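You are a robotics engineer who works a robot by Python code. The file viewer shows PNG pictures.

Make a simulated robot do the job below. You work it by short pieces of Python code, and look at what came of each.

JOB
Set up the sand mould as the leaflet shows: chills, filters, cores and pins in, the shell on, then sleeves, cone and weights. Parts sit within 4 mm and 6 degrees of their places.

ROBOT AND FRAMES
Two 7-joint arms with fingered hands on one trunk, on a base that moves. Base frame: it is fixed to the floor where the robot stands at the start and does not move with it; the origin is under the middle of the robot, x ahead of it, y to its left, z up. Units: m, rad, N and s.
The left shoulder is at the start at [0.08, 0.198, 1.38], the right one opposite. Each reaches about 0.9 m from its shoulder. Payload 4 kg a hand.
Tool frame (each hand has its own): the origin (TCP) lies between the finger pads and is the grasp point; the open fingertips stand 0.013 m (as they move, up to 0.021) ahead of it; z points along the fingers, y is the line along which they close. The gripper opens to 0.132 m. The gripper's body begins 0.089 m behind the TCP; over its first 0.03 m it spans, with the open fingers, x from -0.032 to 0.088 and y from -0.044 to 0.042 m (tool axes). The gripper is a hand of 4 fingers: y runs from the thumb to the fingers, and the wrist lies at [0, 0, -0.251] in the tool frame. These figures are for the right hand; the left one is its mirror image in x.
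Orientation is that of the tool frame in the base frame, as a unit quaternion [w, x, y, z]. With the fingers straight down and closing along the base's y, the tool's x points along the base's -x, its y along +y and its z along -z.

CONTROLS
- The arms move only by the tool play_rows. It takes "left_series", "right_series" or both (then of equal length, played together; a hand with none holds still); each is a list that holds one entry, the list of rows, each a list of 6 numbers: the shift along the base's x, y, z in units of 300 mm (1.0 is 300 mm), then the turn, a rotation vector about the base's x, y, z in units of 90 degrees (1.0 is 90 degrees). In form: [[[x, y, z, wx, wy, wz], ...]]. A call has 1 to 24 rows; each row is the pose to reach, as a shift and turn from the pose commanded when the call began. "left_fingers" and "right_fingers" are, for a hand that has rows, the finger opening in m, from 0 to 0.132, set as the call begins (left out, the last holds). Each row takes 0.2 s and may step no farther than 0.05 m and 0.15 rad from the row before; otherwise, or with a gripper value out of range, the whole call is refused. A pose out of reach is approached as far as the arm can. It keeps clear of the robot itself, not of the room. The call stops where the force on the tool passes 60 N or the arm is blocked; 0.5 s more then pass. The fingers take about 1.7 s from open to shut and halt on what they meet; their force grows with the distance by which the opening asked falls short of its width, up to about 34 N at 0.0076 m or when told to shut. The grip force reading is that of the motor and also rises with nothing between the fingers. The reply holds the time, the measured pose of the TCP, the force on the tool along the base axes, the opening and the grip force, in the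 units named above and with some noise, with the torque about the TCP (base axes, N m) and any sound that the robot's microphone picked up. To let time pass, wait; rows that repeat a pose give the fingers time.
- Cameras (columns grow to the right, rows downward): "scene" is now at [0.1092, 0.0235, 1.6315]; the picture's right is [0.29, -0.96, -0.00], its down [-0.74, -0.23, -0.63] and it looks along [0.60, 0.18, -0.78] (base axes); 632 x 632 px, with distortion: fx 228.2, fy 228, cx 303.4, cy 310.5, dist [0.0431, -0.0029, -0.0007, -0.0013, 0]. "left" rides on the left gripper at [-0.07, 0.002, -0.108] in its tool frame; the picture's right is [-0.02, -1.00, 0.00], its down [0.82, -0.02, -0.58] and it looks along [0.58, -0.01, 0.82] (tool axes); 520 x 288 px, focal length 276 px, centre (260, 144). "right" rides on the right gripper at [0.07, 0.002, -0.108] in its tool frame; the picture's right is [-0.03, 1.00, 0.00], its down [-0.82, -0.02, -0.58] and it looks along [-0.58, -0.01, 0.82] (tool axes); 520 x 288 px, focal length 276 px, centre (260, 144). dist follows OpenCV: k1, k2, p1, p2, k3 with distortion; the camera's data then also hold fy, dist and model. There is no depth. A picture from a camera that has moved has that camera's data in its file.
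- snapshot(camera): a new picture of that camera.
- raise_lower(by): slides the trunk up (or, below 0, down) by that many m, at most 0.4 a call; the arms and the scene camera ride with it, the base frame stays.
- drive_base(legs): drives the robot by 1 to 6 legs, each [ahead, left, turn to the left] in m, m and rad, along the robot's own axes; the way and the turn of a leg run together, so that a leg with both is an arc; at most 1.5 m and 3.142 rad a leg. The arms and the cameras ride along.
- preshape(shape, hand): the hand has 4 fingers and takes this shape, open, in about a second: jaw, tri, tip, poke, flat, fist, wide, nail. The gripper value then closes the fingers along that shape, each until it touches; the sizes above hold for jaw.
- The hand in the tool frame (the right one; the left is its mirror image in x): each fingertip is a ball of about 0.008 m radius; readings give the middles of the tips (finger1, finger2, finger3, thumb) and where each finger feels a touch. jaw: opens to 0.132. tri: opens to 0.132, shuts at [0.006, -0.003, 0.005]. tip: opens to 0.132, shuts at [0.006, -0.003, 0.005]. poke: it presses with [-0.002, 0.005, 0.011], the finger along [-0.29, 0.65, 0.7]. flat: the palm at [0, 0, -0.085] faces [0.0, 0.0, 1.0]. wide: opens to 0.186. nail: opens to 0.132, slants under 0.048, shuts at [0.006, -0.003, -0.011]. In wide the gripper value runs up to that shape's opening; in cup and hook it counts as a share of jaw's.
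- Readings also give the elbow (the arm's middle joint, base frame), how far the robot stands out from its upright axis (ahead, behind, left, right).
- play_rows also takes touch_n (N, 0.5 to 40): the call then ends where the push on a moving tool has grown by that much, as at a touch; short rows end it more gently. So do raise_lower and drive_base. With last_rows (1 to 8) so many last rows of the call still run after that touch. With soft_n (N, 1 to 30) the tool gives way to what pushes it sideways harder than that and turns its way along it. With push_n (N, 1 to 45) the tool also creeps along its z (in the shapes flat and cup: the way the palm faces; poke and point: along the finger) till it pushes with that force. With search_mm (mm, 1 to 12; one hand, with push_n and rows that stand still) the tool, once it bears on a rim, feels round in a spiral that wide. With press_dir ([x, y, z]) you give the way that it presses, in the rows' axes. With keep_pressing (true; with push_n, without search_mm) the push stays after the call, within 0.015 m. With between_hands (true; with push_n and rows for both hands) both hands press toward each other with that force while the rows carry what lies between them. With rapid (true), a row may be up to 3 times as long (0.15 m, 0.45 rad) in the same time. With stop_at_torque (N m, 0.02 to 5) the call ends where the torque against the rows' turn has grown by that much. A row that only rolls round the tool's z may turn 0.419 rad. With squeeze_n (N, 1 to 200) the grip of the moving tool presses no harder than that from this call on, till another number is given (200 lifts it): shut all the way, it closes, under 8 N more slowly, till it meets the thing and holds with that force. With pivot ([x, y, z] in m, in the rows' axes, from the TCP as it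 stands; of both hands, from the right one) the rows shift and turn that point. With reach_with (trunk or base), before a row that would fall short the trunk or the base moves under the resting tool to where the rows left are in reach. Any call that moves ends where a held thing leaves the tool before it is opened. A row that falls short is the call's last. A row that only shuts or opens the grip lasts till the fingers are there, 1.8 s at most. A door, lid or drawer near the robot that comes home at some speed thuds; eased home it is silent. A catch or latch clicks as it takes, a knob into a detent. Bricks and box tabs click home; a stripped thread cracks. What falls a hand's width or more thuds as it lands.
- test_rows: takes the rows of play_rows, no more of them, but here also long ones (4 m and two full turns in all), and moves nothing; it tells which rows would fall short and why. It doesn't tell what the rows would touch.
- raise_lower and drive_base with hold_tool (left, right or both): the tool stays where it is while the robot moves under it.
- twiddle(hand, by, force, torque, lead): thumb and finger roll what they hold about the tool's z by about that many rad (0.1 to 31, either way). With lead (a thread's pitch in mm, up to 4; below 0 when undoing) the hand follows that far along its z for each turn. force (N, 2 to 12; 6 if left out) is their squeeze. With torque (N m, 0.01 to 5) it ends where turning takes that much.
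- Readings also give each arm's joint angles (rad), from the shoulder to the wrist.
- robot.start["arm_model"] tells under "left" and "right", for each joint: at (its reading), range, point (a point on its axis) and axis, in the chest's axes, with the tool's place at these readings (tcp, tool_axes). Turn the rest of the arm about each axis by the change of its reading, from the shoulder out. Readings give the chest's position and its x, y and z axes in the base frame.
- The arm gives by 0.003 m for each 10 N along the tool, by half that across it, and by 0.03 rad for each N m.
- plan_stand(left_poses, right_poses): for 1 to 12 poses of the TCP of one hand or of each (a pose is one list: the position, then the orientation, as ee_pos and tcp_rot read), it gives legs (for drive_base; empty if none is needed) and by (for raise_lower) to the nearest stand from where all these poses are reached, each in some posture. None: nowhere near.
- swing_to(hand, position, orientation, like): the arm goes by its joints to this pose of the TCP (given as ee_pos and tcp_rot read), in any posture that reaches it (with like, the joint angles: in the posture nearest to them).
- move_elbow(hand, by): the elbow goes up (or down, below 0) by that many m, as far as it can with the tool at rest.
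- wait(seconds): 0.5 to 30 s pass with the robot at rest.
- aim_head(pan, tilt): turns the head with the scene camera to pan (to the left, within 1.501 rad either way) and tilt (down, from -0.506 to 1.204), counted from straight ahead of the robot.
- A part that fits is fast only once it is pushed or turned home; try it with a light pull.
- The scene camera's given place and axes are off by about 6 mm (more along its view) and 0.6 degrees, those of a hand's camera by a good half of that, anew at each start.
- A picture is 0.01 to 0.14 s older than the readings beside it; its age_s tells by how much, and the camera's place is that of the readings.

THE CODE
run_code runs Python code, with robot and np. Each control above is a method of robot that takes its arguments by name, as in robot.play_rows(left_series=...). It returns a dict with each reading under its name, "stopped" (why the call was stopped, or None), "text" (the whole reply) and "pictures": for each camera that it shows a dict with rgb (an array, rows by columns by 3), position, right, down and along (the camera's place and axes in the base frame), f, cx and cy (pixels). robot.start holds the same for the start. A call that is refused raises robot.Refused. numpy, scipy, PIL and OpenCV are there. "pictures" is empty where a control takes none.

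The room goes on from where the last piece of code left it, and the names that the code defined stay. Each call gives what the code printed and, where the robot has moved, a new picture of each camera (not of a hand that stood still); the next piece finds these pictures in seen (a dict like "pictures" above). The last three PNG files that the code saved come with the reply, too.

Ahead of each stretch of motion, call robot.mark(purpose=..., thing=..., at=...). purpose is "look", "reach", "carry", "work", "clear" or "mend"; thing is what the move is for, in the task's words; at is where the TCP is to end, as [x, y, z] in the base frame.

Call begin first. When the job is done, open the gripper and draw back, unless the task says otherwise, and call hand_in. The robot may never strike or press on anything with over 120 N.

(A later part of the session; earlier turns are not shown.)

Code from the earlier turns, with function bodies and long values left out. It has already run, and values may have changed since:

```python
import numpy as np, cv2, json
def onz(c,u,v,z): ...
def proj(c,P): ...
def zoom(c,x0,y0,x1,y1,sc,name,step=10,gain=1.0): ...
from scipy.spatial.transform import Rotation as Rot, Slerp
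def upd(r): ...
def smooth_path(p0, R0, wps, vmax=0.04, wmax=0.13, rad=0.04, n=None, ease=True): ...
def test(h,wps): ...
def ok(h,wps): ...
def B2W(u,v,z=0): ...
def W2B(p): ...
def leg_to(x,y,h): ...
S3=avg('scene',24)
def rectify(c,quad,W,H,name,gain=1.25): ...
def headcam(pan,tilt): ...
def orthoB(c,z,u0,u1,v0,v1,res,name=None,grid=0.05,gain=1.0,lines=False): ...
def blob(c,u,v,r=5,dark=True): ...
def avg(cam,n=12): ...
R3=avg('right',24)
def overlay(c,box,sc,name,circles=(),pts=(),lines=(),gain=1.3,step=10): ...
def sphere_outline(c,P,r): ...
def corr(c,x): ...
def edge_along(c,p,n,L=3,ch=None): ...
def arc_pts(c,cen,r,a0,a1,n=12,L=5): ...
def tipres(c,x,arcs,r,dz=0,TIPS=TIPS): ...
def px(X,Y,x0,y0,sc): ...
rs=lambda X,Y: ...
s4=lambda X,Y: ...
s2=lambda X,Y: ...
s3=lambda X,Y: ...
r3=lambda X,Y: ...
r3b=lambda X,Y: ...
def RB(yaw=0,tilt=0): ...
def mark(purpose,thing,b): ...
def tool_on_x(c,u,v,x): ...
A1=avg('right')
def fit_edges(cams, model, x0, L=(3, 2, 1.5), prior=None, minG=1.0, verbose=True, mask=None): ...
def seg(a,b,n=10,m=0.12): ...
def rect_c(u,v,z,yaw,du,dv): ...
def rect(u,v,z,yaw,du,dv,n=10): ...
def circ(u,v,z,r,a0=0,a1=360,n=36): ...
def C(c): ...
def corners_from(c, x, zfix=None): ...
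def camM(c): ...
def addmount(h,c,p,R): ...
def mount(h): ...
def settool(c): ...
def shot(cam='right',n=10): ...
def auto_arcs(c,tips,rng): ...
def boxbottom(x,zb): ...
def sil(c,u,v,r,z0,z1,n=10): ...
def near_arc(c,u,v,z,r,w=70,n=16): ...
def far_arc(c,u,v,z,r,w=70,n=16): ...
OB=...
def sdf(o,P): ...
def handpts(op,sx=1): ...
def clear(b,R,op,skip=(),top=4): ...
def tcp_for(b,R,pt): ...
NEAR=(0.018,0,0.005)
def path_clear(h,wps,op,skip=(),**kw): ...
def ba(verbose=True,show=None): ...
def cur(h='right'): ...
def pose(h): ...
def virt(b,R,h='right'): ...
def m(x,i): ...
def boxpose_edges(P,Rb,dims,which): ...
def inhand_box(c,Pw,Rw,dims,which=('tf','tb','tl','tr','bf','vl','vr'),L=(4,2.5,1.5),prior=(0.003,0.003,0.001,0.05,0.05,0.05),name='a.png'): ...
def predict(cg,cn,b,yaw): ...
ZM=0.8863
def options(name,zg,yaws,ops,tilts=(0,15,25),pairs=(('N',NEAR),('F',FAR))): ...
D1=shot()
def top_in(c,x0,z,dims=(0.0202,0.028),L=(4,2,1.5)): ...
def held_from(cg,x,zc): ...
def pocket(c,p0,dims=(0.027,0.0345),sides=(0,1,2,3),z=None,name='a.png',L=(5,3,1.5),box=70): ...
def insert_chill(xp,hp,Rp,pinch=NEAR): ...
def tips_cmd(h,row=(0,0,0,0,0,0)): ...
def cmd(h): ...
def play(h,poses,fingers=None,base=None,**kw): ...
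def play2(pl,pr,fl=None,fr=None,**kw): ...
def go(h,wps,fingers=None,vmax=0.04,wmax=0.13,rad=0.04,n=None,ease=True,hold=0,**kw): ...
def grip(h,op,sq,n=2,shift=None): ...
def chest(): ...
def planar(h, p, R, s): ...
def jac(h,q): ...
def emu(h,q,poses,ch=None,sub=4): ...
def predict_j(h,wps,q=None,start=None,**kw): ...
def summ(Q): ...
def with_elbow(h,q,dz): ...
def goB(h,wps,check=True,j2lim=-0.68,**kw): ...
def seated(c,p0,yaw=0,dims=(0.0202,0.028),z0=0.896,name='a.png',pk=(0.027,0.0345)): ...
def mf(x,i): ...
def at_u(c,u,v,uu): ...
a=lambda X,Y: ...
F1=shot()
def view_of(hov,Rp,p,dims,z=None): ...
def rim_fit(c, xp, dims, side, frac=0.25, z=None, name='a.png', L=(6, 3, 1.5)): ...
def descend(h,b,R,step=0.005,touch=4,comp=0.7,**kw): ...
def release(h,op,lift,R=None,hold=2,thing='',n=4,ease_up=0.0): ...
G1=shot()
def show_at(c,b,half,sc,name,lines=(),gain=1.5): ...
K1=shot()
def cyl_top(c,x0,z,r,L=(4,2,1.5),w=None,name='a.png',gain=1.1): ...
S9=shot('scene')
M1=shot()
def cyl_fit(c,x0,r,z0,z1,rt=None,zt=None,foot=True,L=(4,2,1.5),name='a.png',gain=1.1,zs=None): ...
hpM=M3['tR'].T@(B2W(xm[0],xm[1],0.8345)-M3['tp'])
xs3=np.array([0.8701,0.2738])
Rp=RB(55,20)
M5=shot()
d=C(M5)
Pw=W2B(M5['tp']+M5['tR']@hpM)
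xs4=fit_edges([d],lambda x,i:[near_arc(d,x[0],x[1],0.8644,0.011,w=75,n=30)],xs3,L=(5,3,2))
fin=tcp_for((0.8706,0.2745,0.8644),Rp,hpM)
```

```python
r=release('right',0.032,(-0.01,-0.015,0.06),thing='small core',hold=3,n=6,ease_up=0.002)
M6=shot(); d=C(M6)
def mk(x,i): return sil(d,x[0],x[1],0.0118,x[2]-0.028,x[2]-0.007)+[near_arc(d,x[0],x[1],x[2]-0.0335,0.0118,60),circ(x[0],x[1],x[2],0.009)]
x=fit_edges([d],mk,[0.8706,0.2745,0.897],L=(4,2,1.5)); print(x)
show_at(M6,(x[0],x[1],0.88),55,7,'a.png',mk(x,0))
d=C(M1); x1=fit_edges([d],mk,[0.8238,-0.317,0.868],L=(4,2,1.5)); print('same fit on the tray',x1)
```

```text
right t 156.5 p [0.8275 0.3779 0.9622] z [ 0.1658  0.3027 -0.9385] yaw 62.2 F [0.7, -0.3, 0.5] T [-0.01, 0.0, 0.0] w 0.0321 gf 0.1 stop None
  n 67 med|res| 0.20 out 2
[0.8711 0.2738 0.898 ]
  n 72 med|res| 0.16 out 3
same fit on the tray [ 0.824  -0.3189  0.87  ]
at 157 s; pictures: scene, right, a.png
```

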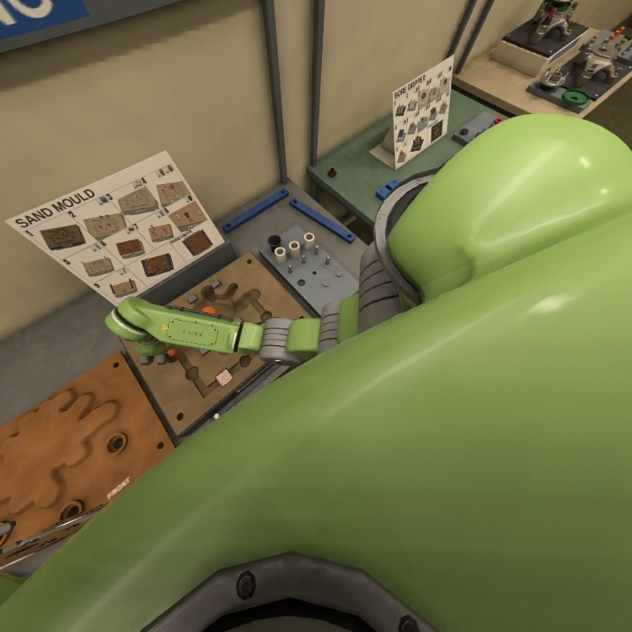

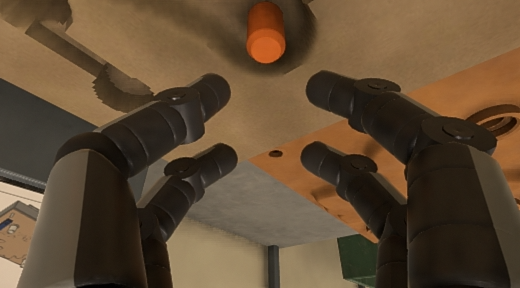

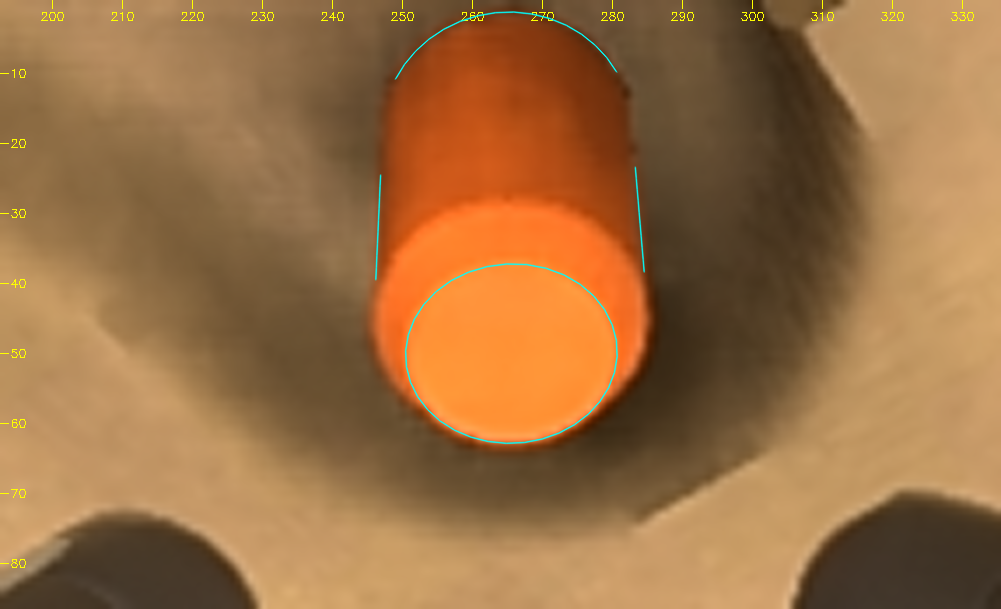

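```python
del OB['sc']
cams=[C(A1),C(G1),C(F1),C(R3)]
def mkp(x,i): return sil(cams[i],x[0],x[1],x[2],0.84,0.868)
x=fit_edges(cams,mkp,[0.8242,-0.3884,0.007]); print('p1',x)
x2=fit_edges([C(A1),C(R3),C(G1)],lambda y,i:[circ(*y)],[x[0],x[1],0.88,0.0042],L=(2,1.5,1)); print('p1 top',x2)
show_at(A1,(x[0],x[1],0.86),40,10,'a.png',[circ(*x2),circ(x[0],x[1],0.8345,x[2]),circ(x[0],x[1],x2[2]-0.005,x[2])],gain=1.2)
for k in ('s1','s2','s3'):
    cs=[C(R3),C(S9),C(S3)]+{'s1':[C(D1)],'s2':[C(M1)],'s3':[C(K1),C(A1)]}[k]
    y=fit_edges(cs,lambda y,i:[circ(*y)],[OB[k][1],OB[k][2],0.896,0.0195],L=(2.5,1.5,1.2)); print(k,y); OB[k]=('cyl',y[0],y[1],y[3],y[2])
for name,gone in (('p1',()),('p2',('p1',)),('p3',('p1','p2')),('p4',('p1','p2','p3'))):
    o=OB[name]; out=[]
    for tl in (0,15):
        row=[]
        for yw in range(-30,211,15):
            R=RB(yw,tl); b=tcp_for((o[1],o[2],0.868),R,NEAR); sk=(name,'tray')+gone
            row.append('%d:%.0f'%(yw,min(clear(b,R,0.026,sk,1)[0][1],clear(b,R,0.0,sk,1)[0][1])))
        print(name,tl,' '.join(row))
```

```text
n 60 med|res| 0.24 out 0
p1 [ 0.8241 -0.3877  0.008 ]
  n 105 med|res| 0.24 out 0
p1 top [ 0.8237 -0.3878  0.8795  0.0049]
  n 136 med|res| 0.68 out 34
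s1 [ 0.9408 -0.3862  0.8976  0.0168]
  n 132 med|res| 0.33 out 13
s2 [ 0.9499 -0.3109  0.8923  0.0213]
  n 179 med|res| 0.48 out 35
s3 [ 0.9658 -0.2501  0.8927  0.0182]
p1 0 -30:6 -15:13 0:18 15:14 30:7 45:1 60:5 75:16 90:14 105:16 120:23 135:32 150:42 165:49 180:53 195:50 210:43
p1 15 -30:11 -15:16 0:19 15:16 30:12 45:9 60:11 75:18 90:14 105:13 120:18 135:26 150:36 165:43 180:50 195:45 210:36
p2 0 -30:-22 -15:-16 0:-12 15:-15 30:-20 45:-25 60:-16 75:-12 90:-16 105:-14 120:-5 135:4 150:8 165:19 180:17 195:19 210:15
p2 15 -30:-18 -15:-13 0:-10 15:-13 30:-18 45:-21 60:-16 75:-9 90:-16 105:-17 120:-13 135:-4 150:6 165:15 180:17 195:16 210:8
p3 0 -30:-20 -15:-13 0:-8 15:-9 30:-15 45:-22 60:-18 75:-10 90:-11 105:-11 120:-5 135:4 150:7 165:18 180:16 195:17 210:13
p3 15 -30:-15 -15:-10 0:-7 15:-8 30:-12 45:-15 60:-13 75:-9 90:-11 105:-12 120:-10 135:-2 150:8 165:16 180:17 195:11 210:12
p4 0 -30:3 -15:7 0:2 15:6 30:-3 45:-7 60:-2 75:6 90:5 105:9 120:17 135:14 150:15 165:19 180:26 195:22 210:16
p4 15 -30:8 -15:13 0:10 15:10 30:4 45:-1 60:2 75:9 90:4 105:4 120:10 135:19 150:22 165:25 180:22 195:15 210:12
at 157 s; pictures: a.png
```

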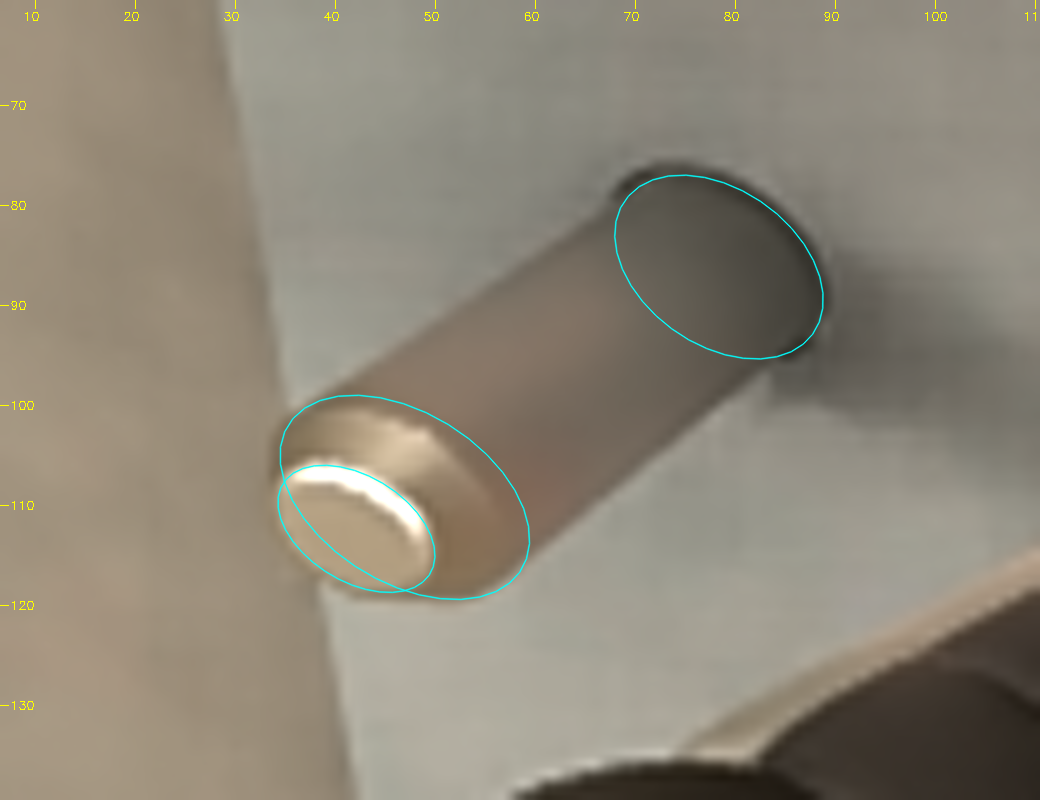

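```python
OB.update({'s1':('cyl',0.9392,-0.3858,0.0205,0.896),'s2':('cyl',0.946,-0.312,0.0205,0.896),'s3':('cyl',0.961,-0.2497,0.0205,0.896)})
for k in ('p1','p2','p3','p4'): OB[k]=OB[k][:3]+(0.008,0.8795)
for yw in (150,158,165):
    Rg=RB(yw,0); g=tcp_for((0.8927,-0.3873,0.867),Rg,NEAR)
    w=[((0.84,0.0,0.99),RB(100,8)),((0.86,-0.3,0.985),Rg),(g+[0,0,0.045],Rg),(g,Rg)]
    Q=predict_j('right',w,rad=0.06); print(yw,clear(g,Rg,0.028,('p2','tray'),2),clear(g,Rg,0.0,('p2','tray'),2),summ(Q))
    for y2 in (90,120):
        Rp=RB(y2,0); f=tcp_for((1.006,-0.131,0.92),Rp,NEAR)
        print('   ',y2,summ(predict_j('right',[(g+[0,0,0.13],Rg),(f+[0,0,0.06],Rp),(f,Rp)],Q[-1],(B2W(*g),Rg))))
```

```text
150 [('p1', 5.0), ('p3', 6.6)] [('p1', 6.6), ('s1', 8.6)] j2min -0.33 j3 0.38..1.13 j4min 0.69 |j5|max 2.63 |j6|max 2.57 j7 -2.32..0.71 end [ 0.57  0.2   0.63  0.69  2.56  1.84 -2.2 ]
    90 j2min 0.07 j3 0.38..0.99 j4min 0.70 |j5|max 2.55 |j6|max 2.32 j7 -2.41..-0.65 end [-0.01  0.48  0.38  0.76  2.49  1.98 -0.65]
    120 j2min 0.06 j3 0.48..1.00 j4min 0.70 |j5|max 2.55 |j6|max 2.31 j7 -2.41..-1.18 end [-0.    0.41  0.48  0.74  2.49  1.99 -1.18]
158 [('p1', 9.8), ('p3', 11.9)] [('p1', 9.3), ('s1', 12.3)] j2min -0.34 j3 0.38..1.15 j4min 0.67 |j5|max 2.63 |j6|max 2.57 j7 -2.46..0.71 end [ 0.58  0.19  0.65  0.67  2.57  1.83 -2.34]
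    90 j2min 0.07 j3 0.38..1.01 j4min 0.68 |j5|max 2.55 |j6|max 2.31 j7 -2.55..-0.65 end [-0.01  0.48  0.38  0.76  2.49  1.98 -0.65]
    120 j2min 0.06 j3 0.48..1.02 j4min 0.68 |j5|max 2.55 |j6|max 2.30 j7 -2.55..-1.18 end [-0.    0.41  0.48  0.74  2.49  1.99 -1.18]
165 [('p1', 13.6), ('s1', 16.3)] [('p1', 12.2), ('s1', 14.8)] j2min -0.34 j3 0.38..1.16 j4min 0.65 |j5|max 2.63 |j6|max 2.57 j7 -2.57..0.70 end [ 0.58  0.19  0.66  0.65  2.57  1.82 -2.46]
    90 j2min 0.06 j3 0.38..1.03 j4min 0.66 |j5|max 2.55 |j6|max 2.31 j7 -2.66..-0.65 end [-0.01  0.48  0.38  0.76  2.49  1.98 -0.65]
    120 j2min 0.05 j3 0.48..1.04 j4min 0.66 |j5|max 2.56 |j6|max 2.29 j7 -2.67..-1.18 end [-0.    0.41  0.48  0.74  2.49  1.99 -1.18]
at 157 s; pictures: none, as the robot has not moved
```

```python
Rg=RB(163,0); g=tcp_for((0.8927,-0.3873,0.867),Rg,NEAR)
mark('reach','first pin',g)
r=goB('right',[((0.84,0.0,0.99),RB(100,8)),((0.865,-0.31,0.985),Rg),(g+[0,0,0.05],Rg)],fingers=0.028,vmax=0.04,rad=0.06)
N1=shot()
def pin_fit(c,x0,ztop=0.8795,z0=0.8345,name='a.png',zs=None,foot=True,L=(4,2,1.5)):
    d=C(c); zs=(z0+0.004,ztop-0.008) if zs is None else zs
    def mk(x,i): return sil(d,x[0],x[1],0.008,*zs)+[circ(x[0],x[1],ztop,0.0049,n=24)]
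    x=fit_edges([d],mk,x0[:2],L=L); print('  axis',x); uv=proj(d,B2W(x[0],x[1],ztop-0.02))[0]
    if name: overlay(d,(uv[0]-70,uv[1]-55,uv[0]+70,uv[1]+65),6,name,lines=mk(x,0)+[circ(x[0],x[1],z0,0.008)],gain=1.3)
    return x
xn=pin_fit(N1,[0.8927,-0.3873])
```

```text
pred j2min -0.33 j3 0.39..1.15 j4min 0.70 |j5|max 2.63 |j6|max 2.57 j7 -2.55..0.66 end [ 0.58  0.12  0.81  0.7   2.48  2.   -2.52]
right t 161.0 p [ 0.9163 -0.2708  0.922 ] z [ 0.0007  0.0048 -0.9999] yaw 170.1 F [0.5, 0.1, 0.9] T [0.03, -0.03, 0.02] w 0.0278 gf 0.1 stop None
  bench [ 0.875  -0.3838  0.922 ] aim [ 0.8755 -0.382   0.922 ] q [0.581, 0.113, 0.826, 0.702, 2.477, 2.011, -2.524]
  n 44 med|res| 0.36 out 10
  axis [ 0.8942 -0.3876]
at 161 s; pictures: scene, right, a.png
```

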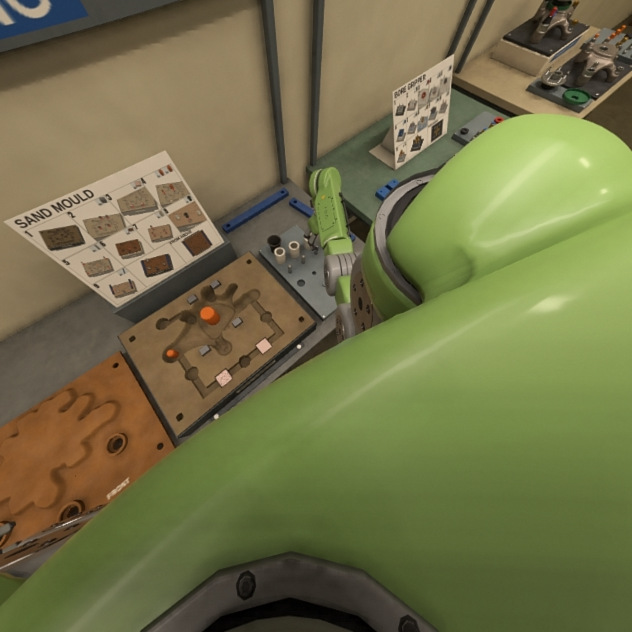

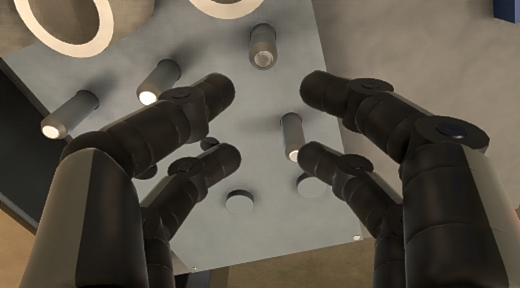

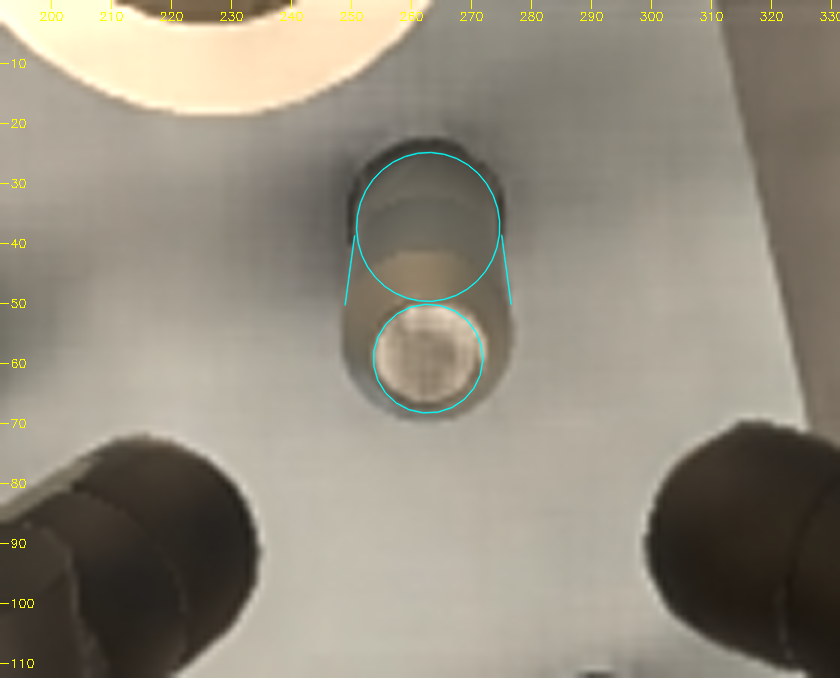

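```python
def pick_pin(xn,Rg,zp=0.867,sq=20):
    g=tcp_for((xn[0],xn[1],zp),Rg,NEAR)
    goB('right',[(g,Rg)],vmax=0.015)
    c=shot(); x=pin_fit(c,xn,name=None,zs=(0.838,0.858))
    pn=W2B(c['tp']+c['tR']@np.array(NEAR)); s=B2W(x[0]-pn[0],x[1]-pn[1],0); print('  off mm',np.round(W2B(s)*1000,1))
    grip('right',0.004,sq,shift=s if np.linalg.norm(s)>0.0008 else None,n=3 if np.linalg.norm(s)>0.0008 else 2)
    c=shot(); x=pin_fit(c,x,zs=(0.838,0.856))
    return c,c['tR'].T@(B2W(x[0],x[1],0.8795)-c['tp']),c['tR'].T@np.array([0,0,-1.])
N2,hpN,haN=pick_pin([0.8937,-0.3875],Rg); print(hpN,haN)
```

```text
pred j2min 0.13 j3 0.66..0.79 j4min 0.66 |j5|max 2.57 |j6|max 1.98 j7 -2.50..-2.42 end [ 0.58  0.19  0.66  0.66  2.57  1.82 -2.42]
right t 162.5 p [ 0.9175 -0.2707  0.8739] z [ 0.0011  0.0015 -0.9999] yaw 170.1 F [0.1, 0.2, 0.5] T [-0.02, 0.05, 0.03] w 0.0278 gf 0.0 stop None
  bench [ 0.8762 -0.3839  0.8739] aim [ 0.8765 -0.3822  0.872 ] q [0.579, 0.187, 0.665, 0.663, 2.567, 1.829, -2.429]
  n 44 med|res| 0.28 out 9
  axis [ 0.8935 -0.388 ]
  off mm [0.1 1.2 0. ]
right t 163.6 p [ 0.917  -0.2687  0.8718] z [-0.0036 -0.0066 -1.    ] yaw 170.1 F [-0.5, 1.0, 0.3] T [-0.02, 0.02, 0.05] w 0.0097 gf 20.1 stop None
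  tips [[0.0178, 0.0148, 0.0056], [-0.0188, 0.0074, 0.0023], [-0.0187, -0.006, 0.0022], [0.0178, -0.0119, 0.0051]] touch [[0.0174, 0.0095, 0.0049], None, None, [0.0188, -0.0068, 0.0049]]
  n 44 med|res| 0.62 out 16
  axis [ 0.8935 -0.3882]
[ 0.0186  0.001  -0.0078] [ 0.0024 -0.0071  1.    ]
at 164 s; pictures: scene, right, a.png
```

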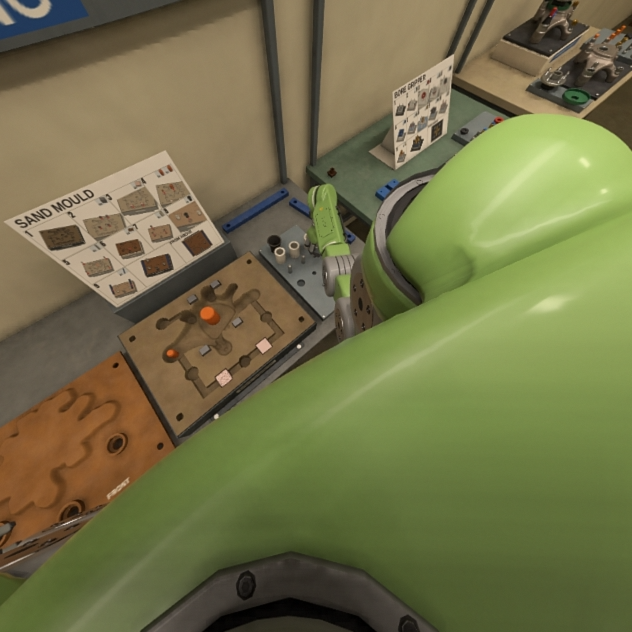

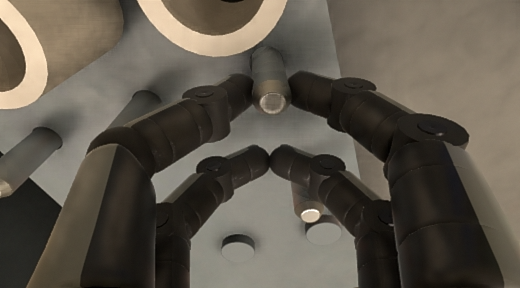

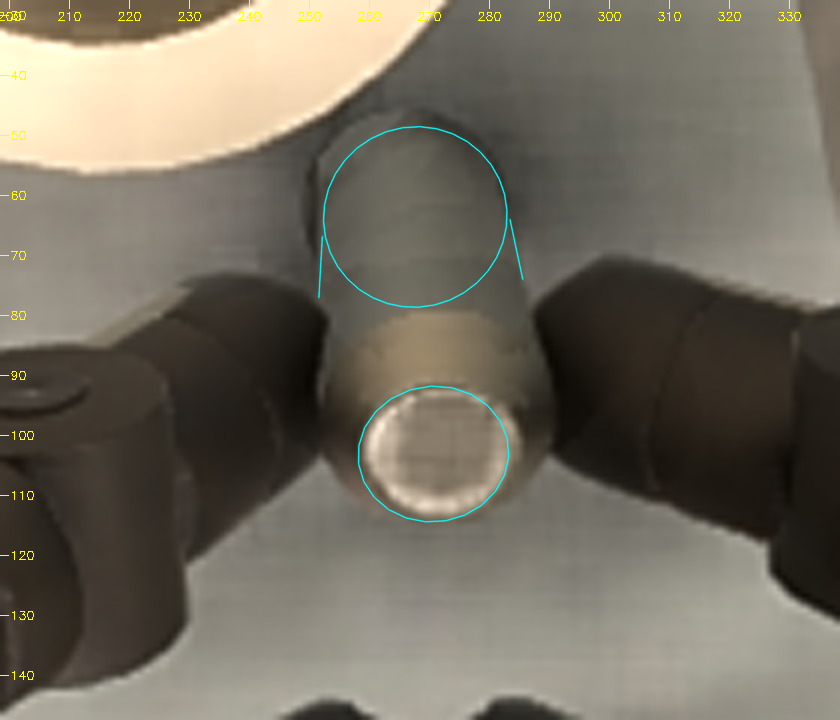

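```python
Rp=RB(90,0); hBR=np.array([1.0055,-0.131])
mark('carry','first pin to the rear right hole',(1.0055,-0.113,0.925))
p=W2B(cmd('right')[0])
r=goB('right',[(p+[0,0,0.04],Rg)],vmax=0.01,ease=False)
N3=shot()
hov=tcp_for((hBR[0]-0.03,hBR[1]-0.004,ZM+0.075+0.025),Rp,hpN); print(hov,np.round(proj(virt(hov,Rp),circ(*hBR,ZM,0.01,n=5))).tolist())
r=goB('right',[(p+[0,0.005,0.135],Rg),((0.95,-0.2,1.005),RB(110)),(hov,Rp)],vmax=0.03,rad=0.04)
N4=shot()
zoom(N3,210,0,330,130,7,'a.png',gain=1.4); overlay(C(N4),(190,0,330,130),7,'b.png',lines=[circ(*hBR,ZM,0.01)],gain=1.5)
S10=shot('scene'); show_at(S10,(0.96,-0.2,0.9),55,9,'c.png',gain=1.2)
```

```text
pred j2min 0.13 j3 0.68..0.78 j4min 0.67 |j5|max 2.55 |j6|max 1.97 j7 -2.50..-2.44 end [ 0.57  0.13  0.78  0.7   2.5   1.97 -2.5 ]
right t 165.1 p [ 0.919  -0.2696  0.9124] z [ 0.005  0.    -1.   ] yaw 170.2 F [0.2, 0.2, -1.1] T [0.02, 0.02, 0.01] w 0.0101 gf 19.8 stop None
  bench [ 0.8779 -0.3829  0.9124] aim [ 0.8764 -0.3812  0.912 ] q [0.576, 0.124, 0.792, 0.702, 2.494, 1.976, -2.499]
[ 0.9765 -0.1164  0.9785] [[209.0, 45.0], [225.0, 59.0], [238.0, 44.0], [222.0, 29.0], [209.0, 45.0]]
  pred j2min 0.04 j3 0.62..1.05 j4min 0.71 |j5|max 2.47 |j6|max 2.39 j7 -2.63..-0.83 end [-0.01  0.28  0.62  0.91  2.31  2.29 -0.83]
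right t 169.0 p [0.9836 0.0056 0.978 ] z [-0.0015  0.0064 -1.    ] yaw 97.5 F [0.0, 0.5, -1.5] T [0.04, 0.03, 0.01] w 0.0101 gf 20.0 stop None
  bench [ 0.9765 -0.1181  0.978 ] aim [ 0.9765 -0.1164  0.9785] q [0.002, 0.278, 0.621, 0.923, 2.309, 2.3, -0.846]
at 169 s; pictures: scene, right, a.png, b.png, c.png
```

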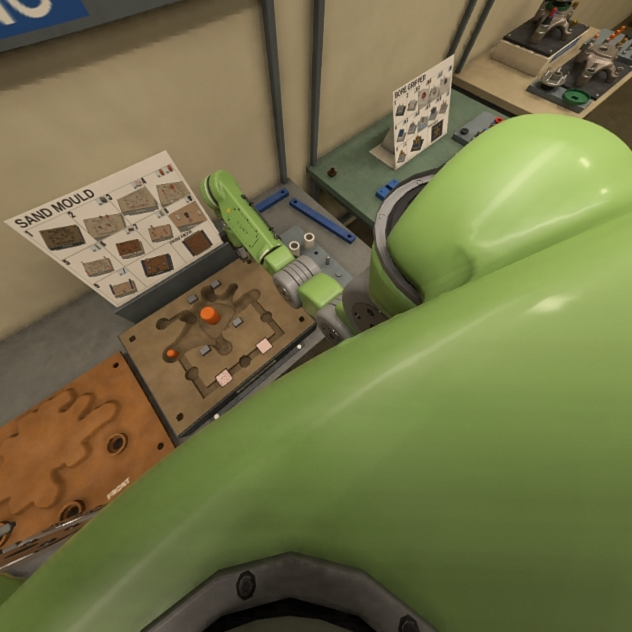

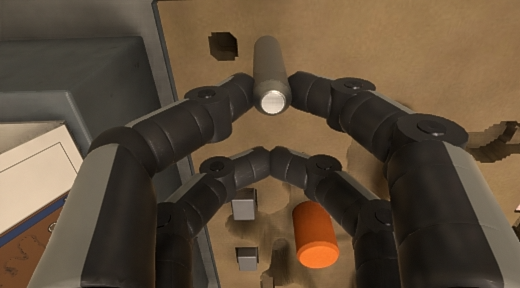

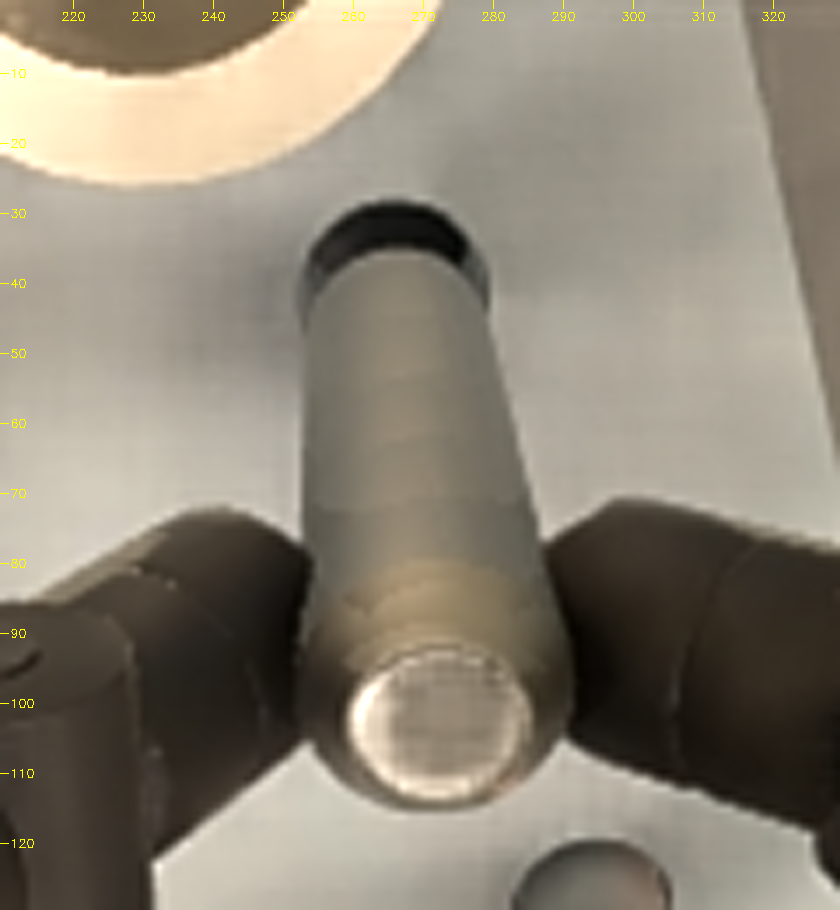

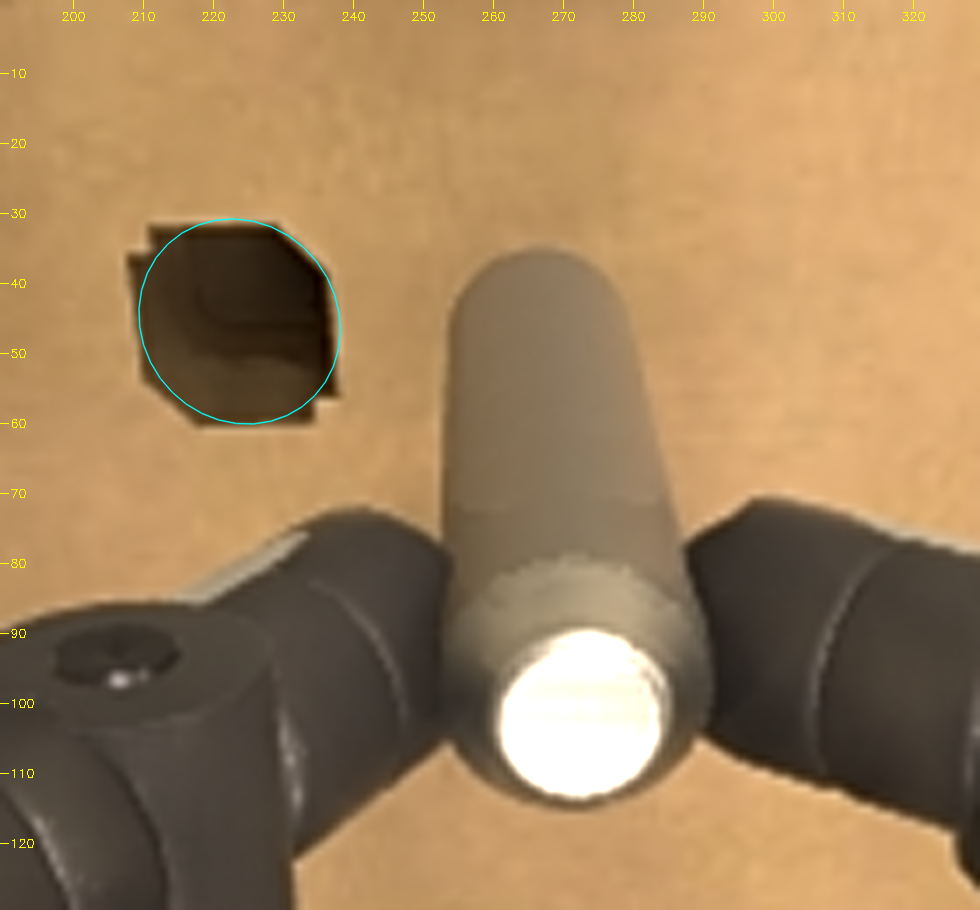

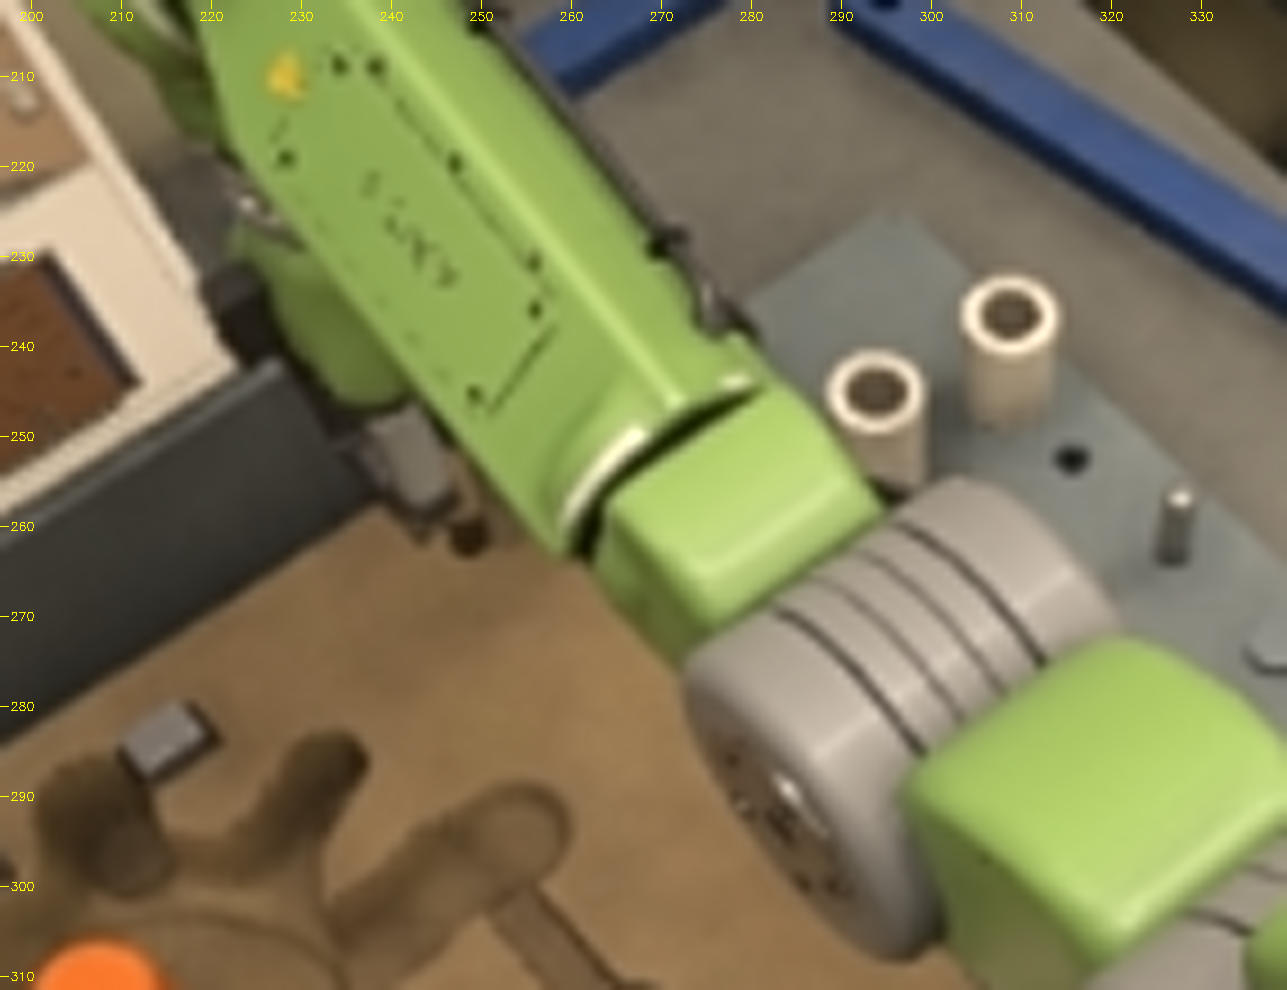

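```python
def cyl_axis_model(c,A,B,r,fr=(0.25,0.95),arc=75):
    # silhouette of a cylinder from top A to bottom B (world) and the near arc of its lower end
    o=c['position']; ax=(B-A)/np.linalg.norm(B-A); e1=(o-B)-ax*((o-B)@ax); D=np.linalg.norm(e1); e1/=D; e2=np.cross(ax,e1)
    a=np.arccos(r/D); out=[]
    for s in (1,-1):
        off=r*(np.cos(a)*e1+s*np.sin(a)*e2); out.append(np.array([A+(B-A)*t+off for t in np.linspace(*fr,14)]))
    out.append(np.array([B+r*(np.cos(t)*e1+np.sin(t)*e2) for t in np.radians(np.linspace(-arc,arc,20))]))
    return out
def pin_inhand(c,hp,ha,Lp=None,name='a.png',fr=(0.5,0.95)):
    d=C(c); A0=c['tp']+c['tR']@hp; dn=c['tR']@ha; e1=np.cross(dn,c['tR'][:,1]); e1/=np.linalg.norm(e1); e2=np.cross(dn,e1)
    def ends(x):
        L=x[4] if Lp is None else Lp
        return A0+e1*x[0]+e2*x[1],A0+dn*L+e1*x[2]+e2*x[3]
    def mk(x,i):
        A,B=ends(x); ax=(B-A)/np.linalg.norm(B-A); f1=np.cross(ax,e2); f2=np.cross(ax,f1); t=np.linspace(0,2*np.pi,24)
        A2=A+ax*0.0045; far=-np.sign((d['position']-A)@f1)
        return cyl_axis_model(d,A,B,0.008,fr)+[A+0.0049*(np.outer(np.cos(t),f1)+np.outer(np.sin(t),f2))]
    x=fit_edges([d],mk,[0,0,0,0,0.07],L=(5,3,1.5),prior=[0.001,0.001,0.002,0.002,0.01]); A,B=ends(x)
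    overlay(d,(200,0,340,130),6,name,lines=mk(x,0),gain=1.5); print('  pin fit mm',np.round(x*1000,1))
    return c['tR'].T@(A-c['tp']),c['tR'].T@(B-c['tp'])
for c in (N3,N4): print(pin_inhand(c,hpN,haN))
def hole_fit(c,x0,name=None,L=(4,2.5,1.5)):
    d=C(c); mk=lambda x,i:[seg(*[rect_c(x[0],x[1],ZM,-0.008,x[2],x[2])[j%4] for j in (k,k+1)],8,0.28) for k in range(4)]
    x=fit_edges([d],mk,[x0[0],x0[1],0.019],L=L); print('  hole',x)
    if name: show_at(c,(x[0],x[1],ZM),35,9,name,mk(x,0))
    return x
xh=hole_fit(N4,hBR,'b.png')
```

```text
n 72 med|res| 0.13 out 10
  pin fit mm [ 0.3 -0.8 -0.4  0.2 70.4]
(array([ 0.0183,  0.0018, -0.0078]), array([0.0191, 0.0003, 0.0626]))
  n 72 med|res| 0.14 out 6
  pin fit mm [-0.7 -0.6  0.1  0.  72.5]
(array([ 0.0193,  0.0016, -0.0078]), array([0.0186, 0.0004, 0.0647]))
  n 32 med|res| 0.05 out 0
  hole [ 1.006  -0.1306  0.0197]
at 169 s; pictures: a.png, b.png
```

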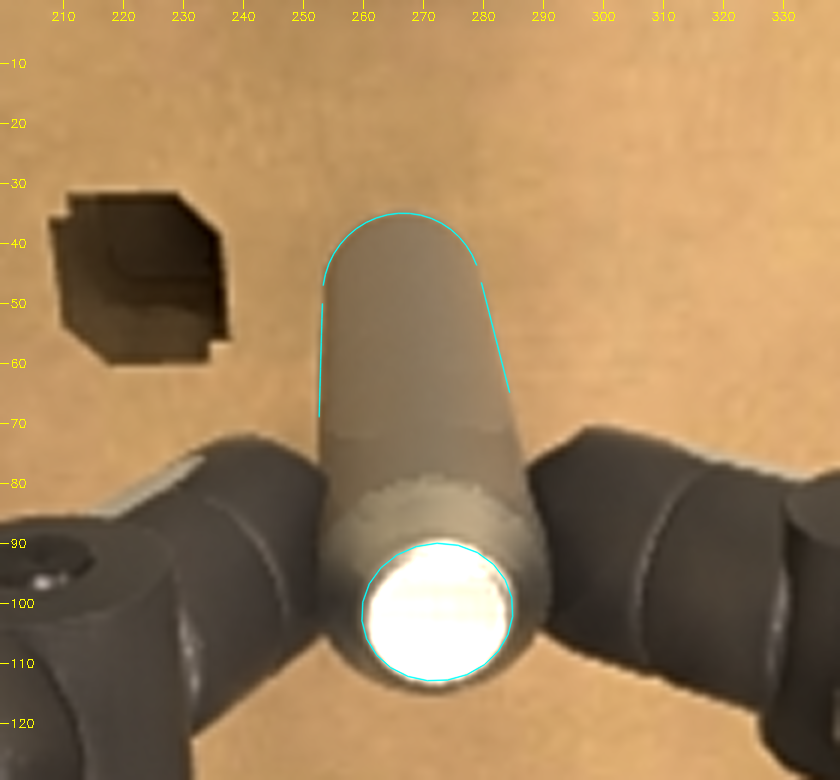

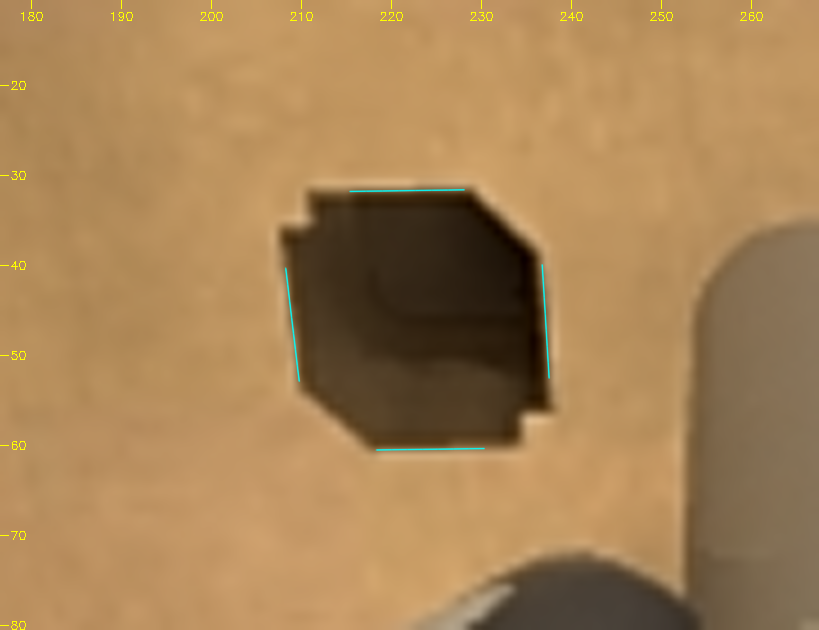

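```python
import inspect
c=shot()
pb=np.array([0.0188,0.0004,0.0635]); pt=np.array([0.0188,0.0017,-0.0078])
print('pin bottom',W2B(c['tp']+c['tR']@pb),'top',W2B(c['tp']+c['tR']@pt))
from PIL import Image
Image.fromarray(np.clip(c['rgb'],0,255).astype(np.uint8)).resize((1040,576),Image.LANCZOS).save('a.png')
print({k:(v) for k,v in OB.items()})
```

```text
pin bottom [ 0.9762 -0.1365  0.9144] top [ 0.9749 -0.1369  0.9857]
{'p1': ('cyl', 0.8242, -0.3884, 0.008, 0.8795), 'p2': ('cyl', 0.8927, -0.3876, 0.008, 0.8795), 'p3': ('cyl', 0.8925, -0.3158, 0.008, 0.8795), 'p4': ('cyl', 0.891, -0.2443, 0.008, 0.8795), 's1': ('cyl', 0.9392, -0.3858, 0.0205, 0.896), 's2': ('cyl', 0.946, -0.312, 0.0205, 0.896), 's3': ('cyl', 0.961, -0.2497, 0.0205, 0.896), 'cone': ('cyl', np.float64(1.0158651855516563), np.float64(-0.2640418417493833), 0.03, 0.898), 'mould': ('box', 0.842, 0.107, 0, 0.405, 0.545, 0.888), 'tray': ('box', 0.857, -0.318, 0, 0.425, 0.22, 0.837)}
at 169 s; pictures: a.png
```

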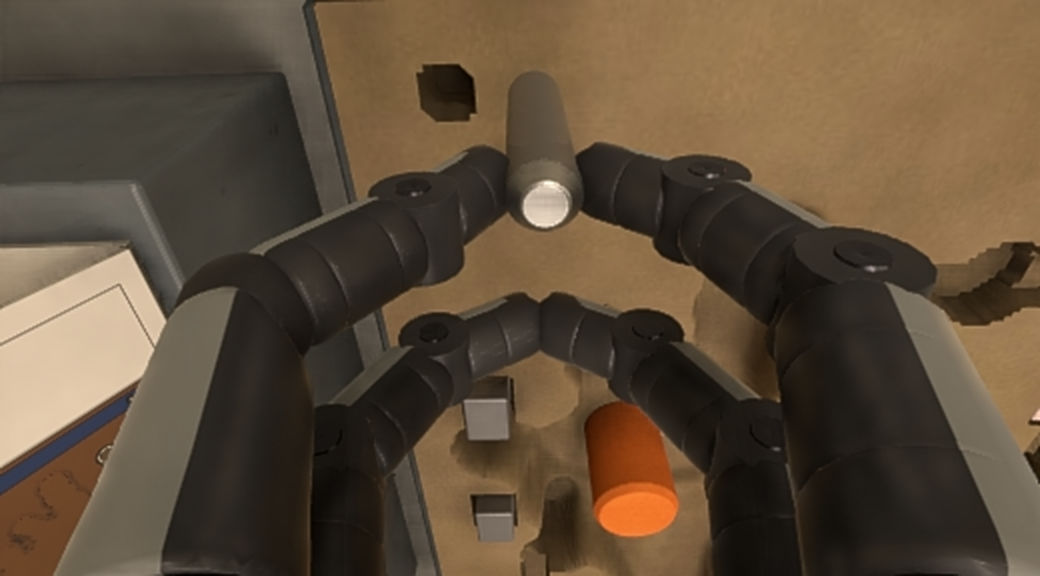

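```python
OB.pop('p2',None)
def upright(R,pt,pb):
    a=R@(pb-pt); a/=np.linalg.norm(a); rv=np.cross(a,[0,0,-1.]); return Rot.from_rotvec(rv).as_matrix()@R
Rq=upright(Rp,pt,pb)
g=tcp_for((xh[0],xh[1],ZM+0.006),Rq,pb); print(g)
mark('carry','first pin into the rear right hole',(g[0],g[1],0.922))
goB('right',[(g+[0,0,0.012],Rq),(g,Rq)],vmax=0.015,rad=0.01)
c=shot(); print('pin bottom',W2B(c['tp']+c['tR']@pb),'top',W2B(c['tp']+c['tR']@pt))
d=C(c); A=c['tp']+c['tR']@pb
show_at(c,(xh[0],xh[1],ZM),40,8,'a.png',[np.vstack([rect_c(xh[0],xh[1],ZM,-0.008,xh[2],xh[2])]*2)[:5],circ(*W2B(A),0.008)],gain=1.8)
```

```text
[ 1.0076 -0.1118  0.9558]
  pred j2min 0.32 j3 0.43..0.59 j4min 0.78 |j5|max 2.41 |j6|max 2.27 j7 -0.82..-0.72 end [-0.01  0.49  0.43  0.78  2.41  2.12 -0.72]
right t 170.5 p [1.0124 0.0127 0.9555] z [-0.0213 -0.008  -0.9997] yaw 97.3 F [0.6, 0.5, -1.3] T [0.06, -0.02, 0.01] w 0.0101 gf 19.8 stop None
  bench [ 1.006  -0.1146  0.9555] aim [ 1.0076 -0.1118  0.9558] q [-0.012, 0.478, 0.44, 0.785, 2.4, 2.136, -0.728]
pin bottom [ 1.0042 -0.1337  0.8921] top [ 1.0045 -0.1333  0.9635]
at 170 s; pictures: scene, right, a.png
```

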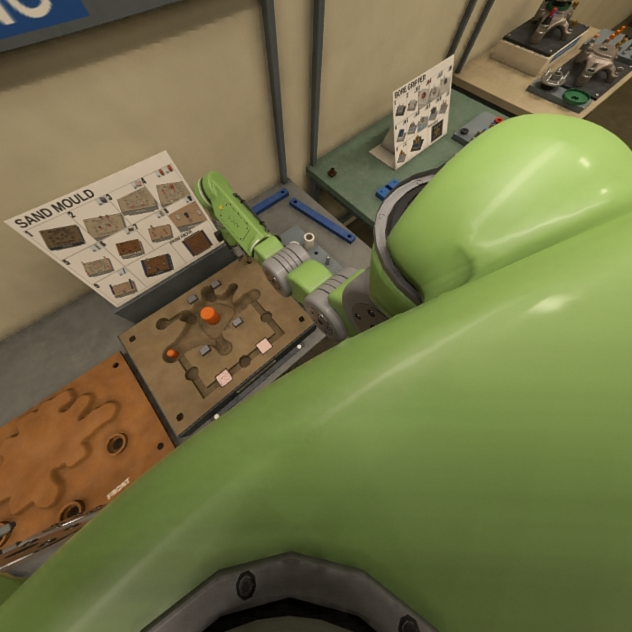

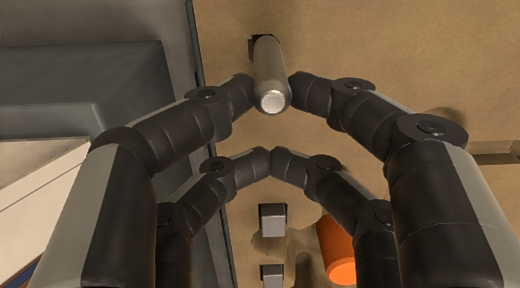

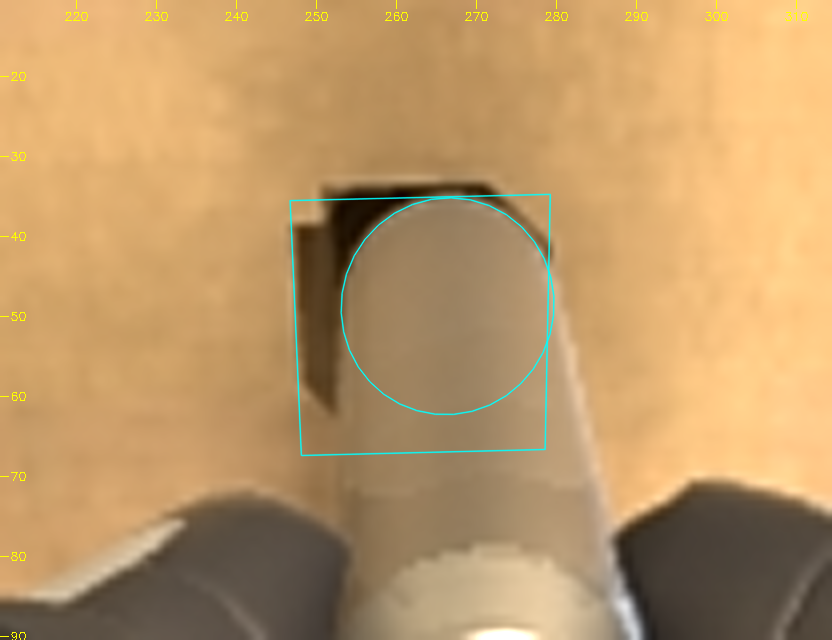

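```python
c=shot(); print('pin bottom',W2B(c['tp']+c['tR']@pb),'top',W2B(c['tp']+c['tR']@pt), 'cmd',W2B(cmd('right')[0]),'pose',W2B(c['tp']))
d=C(c); A=c['tp']+c['tR']@pb
print(W2B(onz(d,np.array([262,33.6]),ZM)),W2B(onz(d,np.array([247.6,48]),ZM)))
show_at(c,(xh[0],xh[1],ZM),40,8,'a.png',[np.vstack([rect_c(xh[0],xh[1],ZM,-0.008,xh[2],xh[2])]*2)[:5],circ(*W2B(A),0.008)],gain=1.8)
```

```text
pin bottom [ 1.0042 -0.1337  0.8921] top [ 1.0044 -0.1333  0.9635] cmd [ 1.0075 -0.112   0.9561] pose [ 1.006  -0.1146  0.9555]
Traceback (most recent call last):
  File "code110", line 3, in <module>
    print(W2B(onz(d,np.array([262,33.6]),ZM)),W2B(onz(d,np.array([247.6,48]),ZM)))
              ~~~^^^^^^^^^^^^^^^^^^^^^^^^^^^
TypeError: onz() missing 1 required positional argument: 'z'
at 170 s; pictures: scene
```

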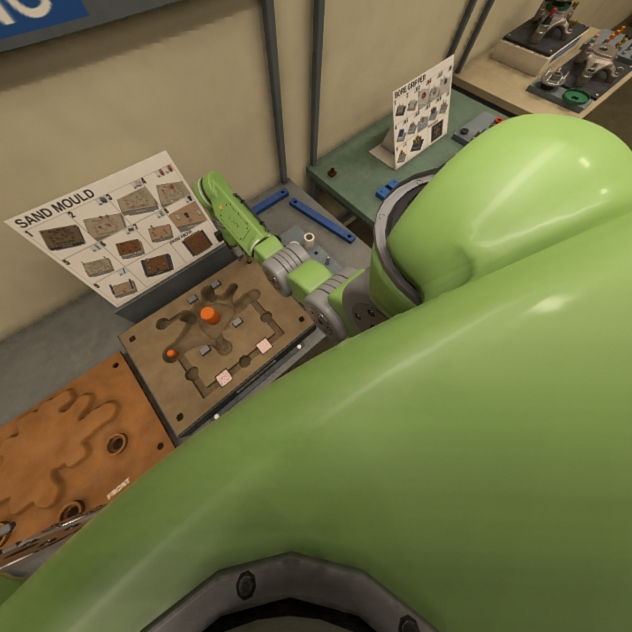

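```python
g=tcp_for((1.006,-0.1313,ZM-0.036),Rq,pb)
r=descend('right',g,Rq,step=0.004,touch=6,comp=0.5)
c=shot(); print('pin bottom',W2B(c['tp']+c['tR']@pb),'top',W2B(c['tp']+c['tR']@pt)); print(r['text'][:600])
```

```text
track err mm [-1.6 -2.6 -0.6]
right t 172.1 p [1.015  0.0157 0.9484] z [-0.0194 -0.0026 -0.9998] yaw 97.2 F [1.0, 0.4, -1.1] T [0.03, -0.02, 0.02] w 0.0101 gf 20.1 stop stopped in row 5 (right hand): the force on the tool changed by as much as was asked; the commanded pose now lies on the row's line, as far along as the tool got
  at [ 1.0089 -0.1119  0.9484] aim [ 1.0076 -0.1125  0.9138]
pin bottom [ 1.0072 -0.1307  0.8849] top [ 1.0073 -0.1307  0.9562]
t: 172.1
left_ee_pos: [0.5492, 0.7141, 1.1101]
left_tcp_rot: [0.0, 0.996, 0.092, -0.002]
left_force: [0.6, -0.3, -0.2]
left_ft_torque: [-0.02, -0.01, 0.0]
left_gripper_width: 0.1319
left_finger_force: 0.0
left_shape: jaw
left_fingertips: [[-0.0184, 0.0737, 0.0048], [0.0181, 0.0738, 0.0053], [0.0179, -0.0741, 0.0052], [-0.0178, -0.074, 0.0051]]
left_joint angles: [1.157, -0.38, 1.628, 0.81, 1.285, -2.848, -1.384]
left_elbow: [0.4647, 0.4369, 1.2513]
right_ee_pos: [1.016, 0.0154, 0.948]
right_tcp_rot: [0.006, 0.75, -0.662, -0.007]
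right_force: [1.0, 0.4, -1.1]
right_ft_torque: [0.03, -0.02, 0.02
at 172 s; pictures: scene, right
```

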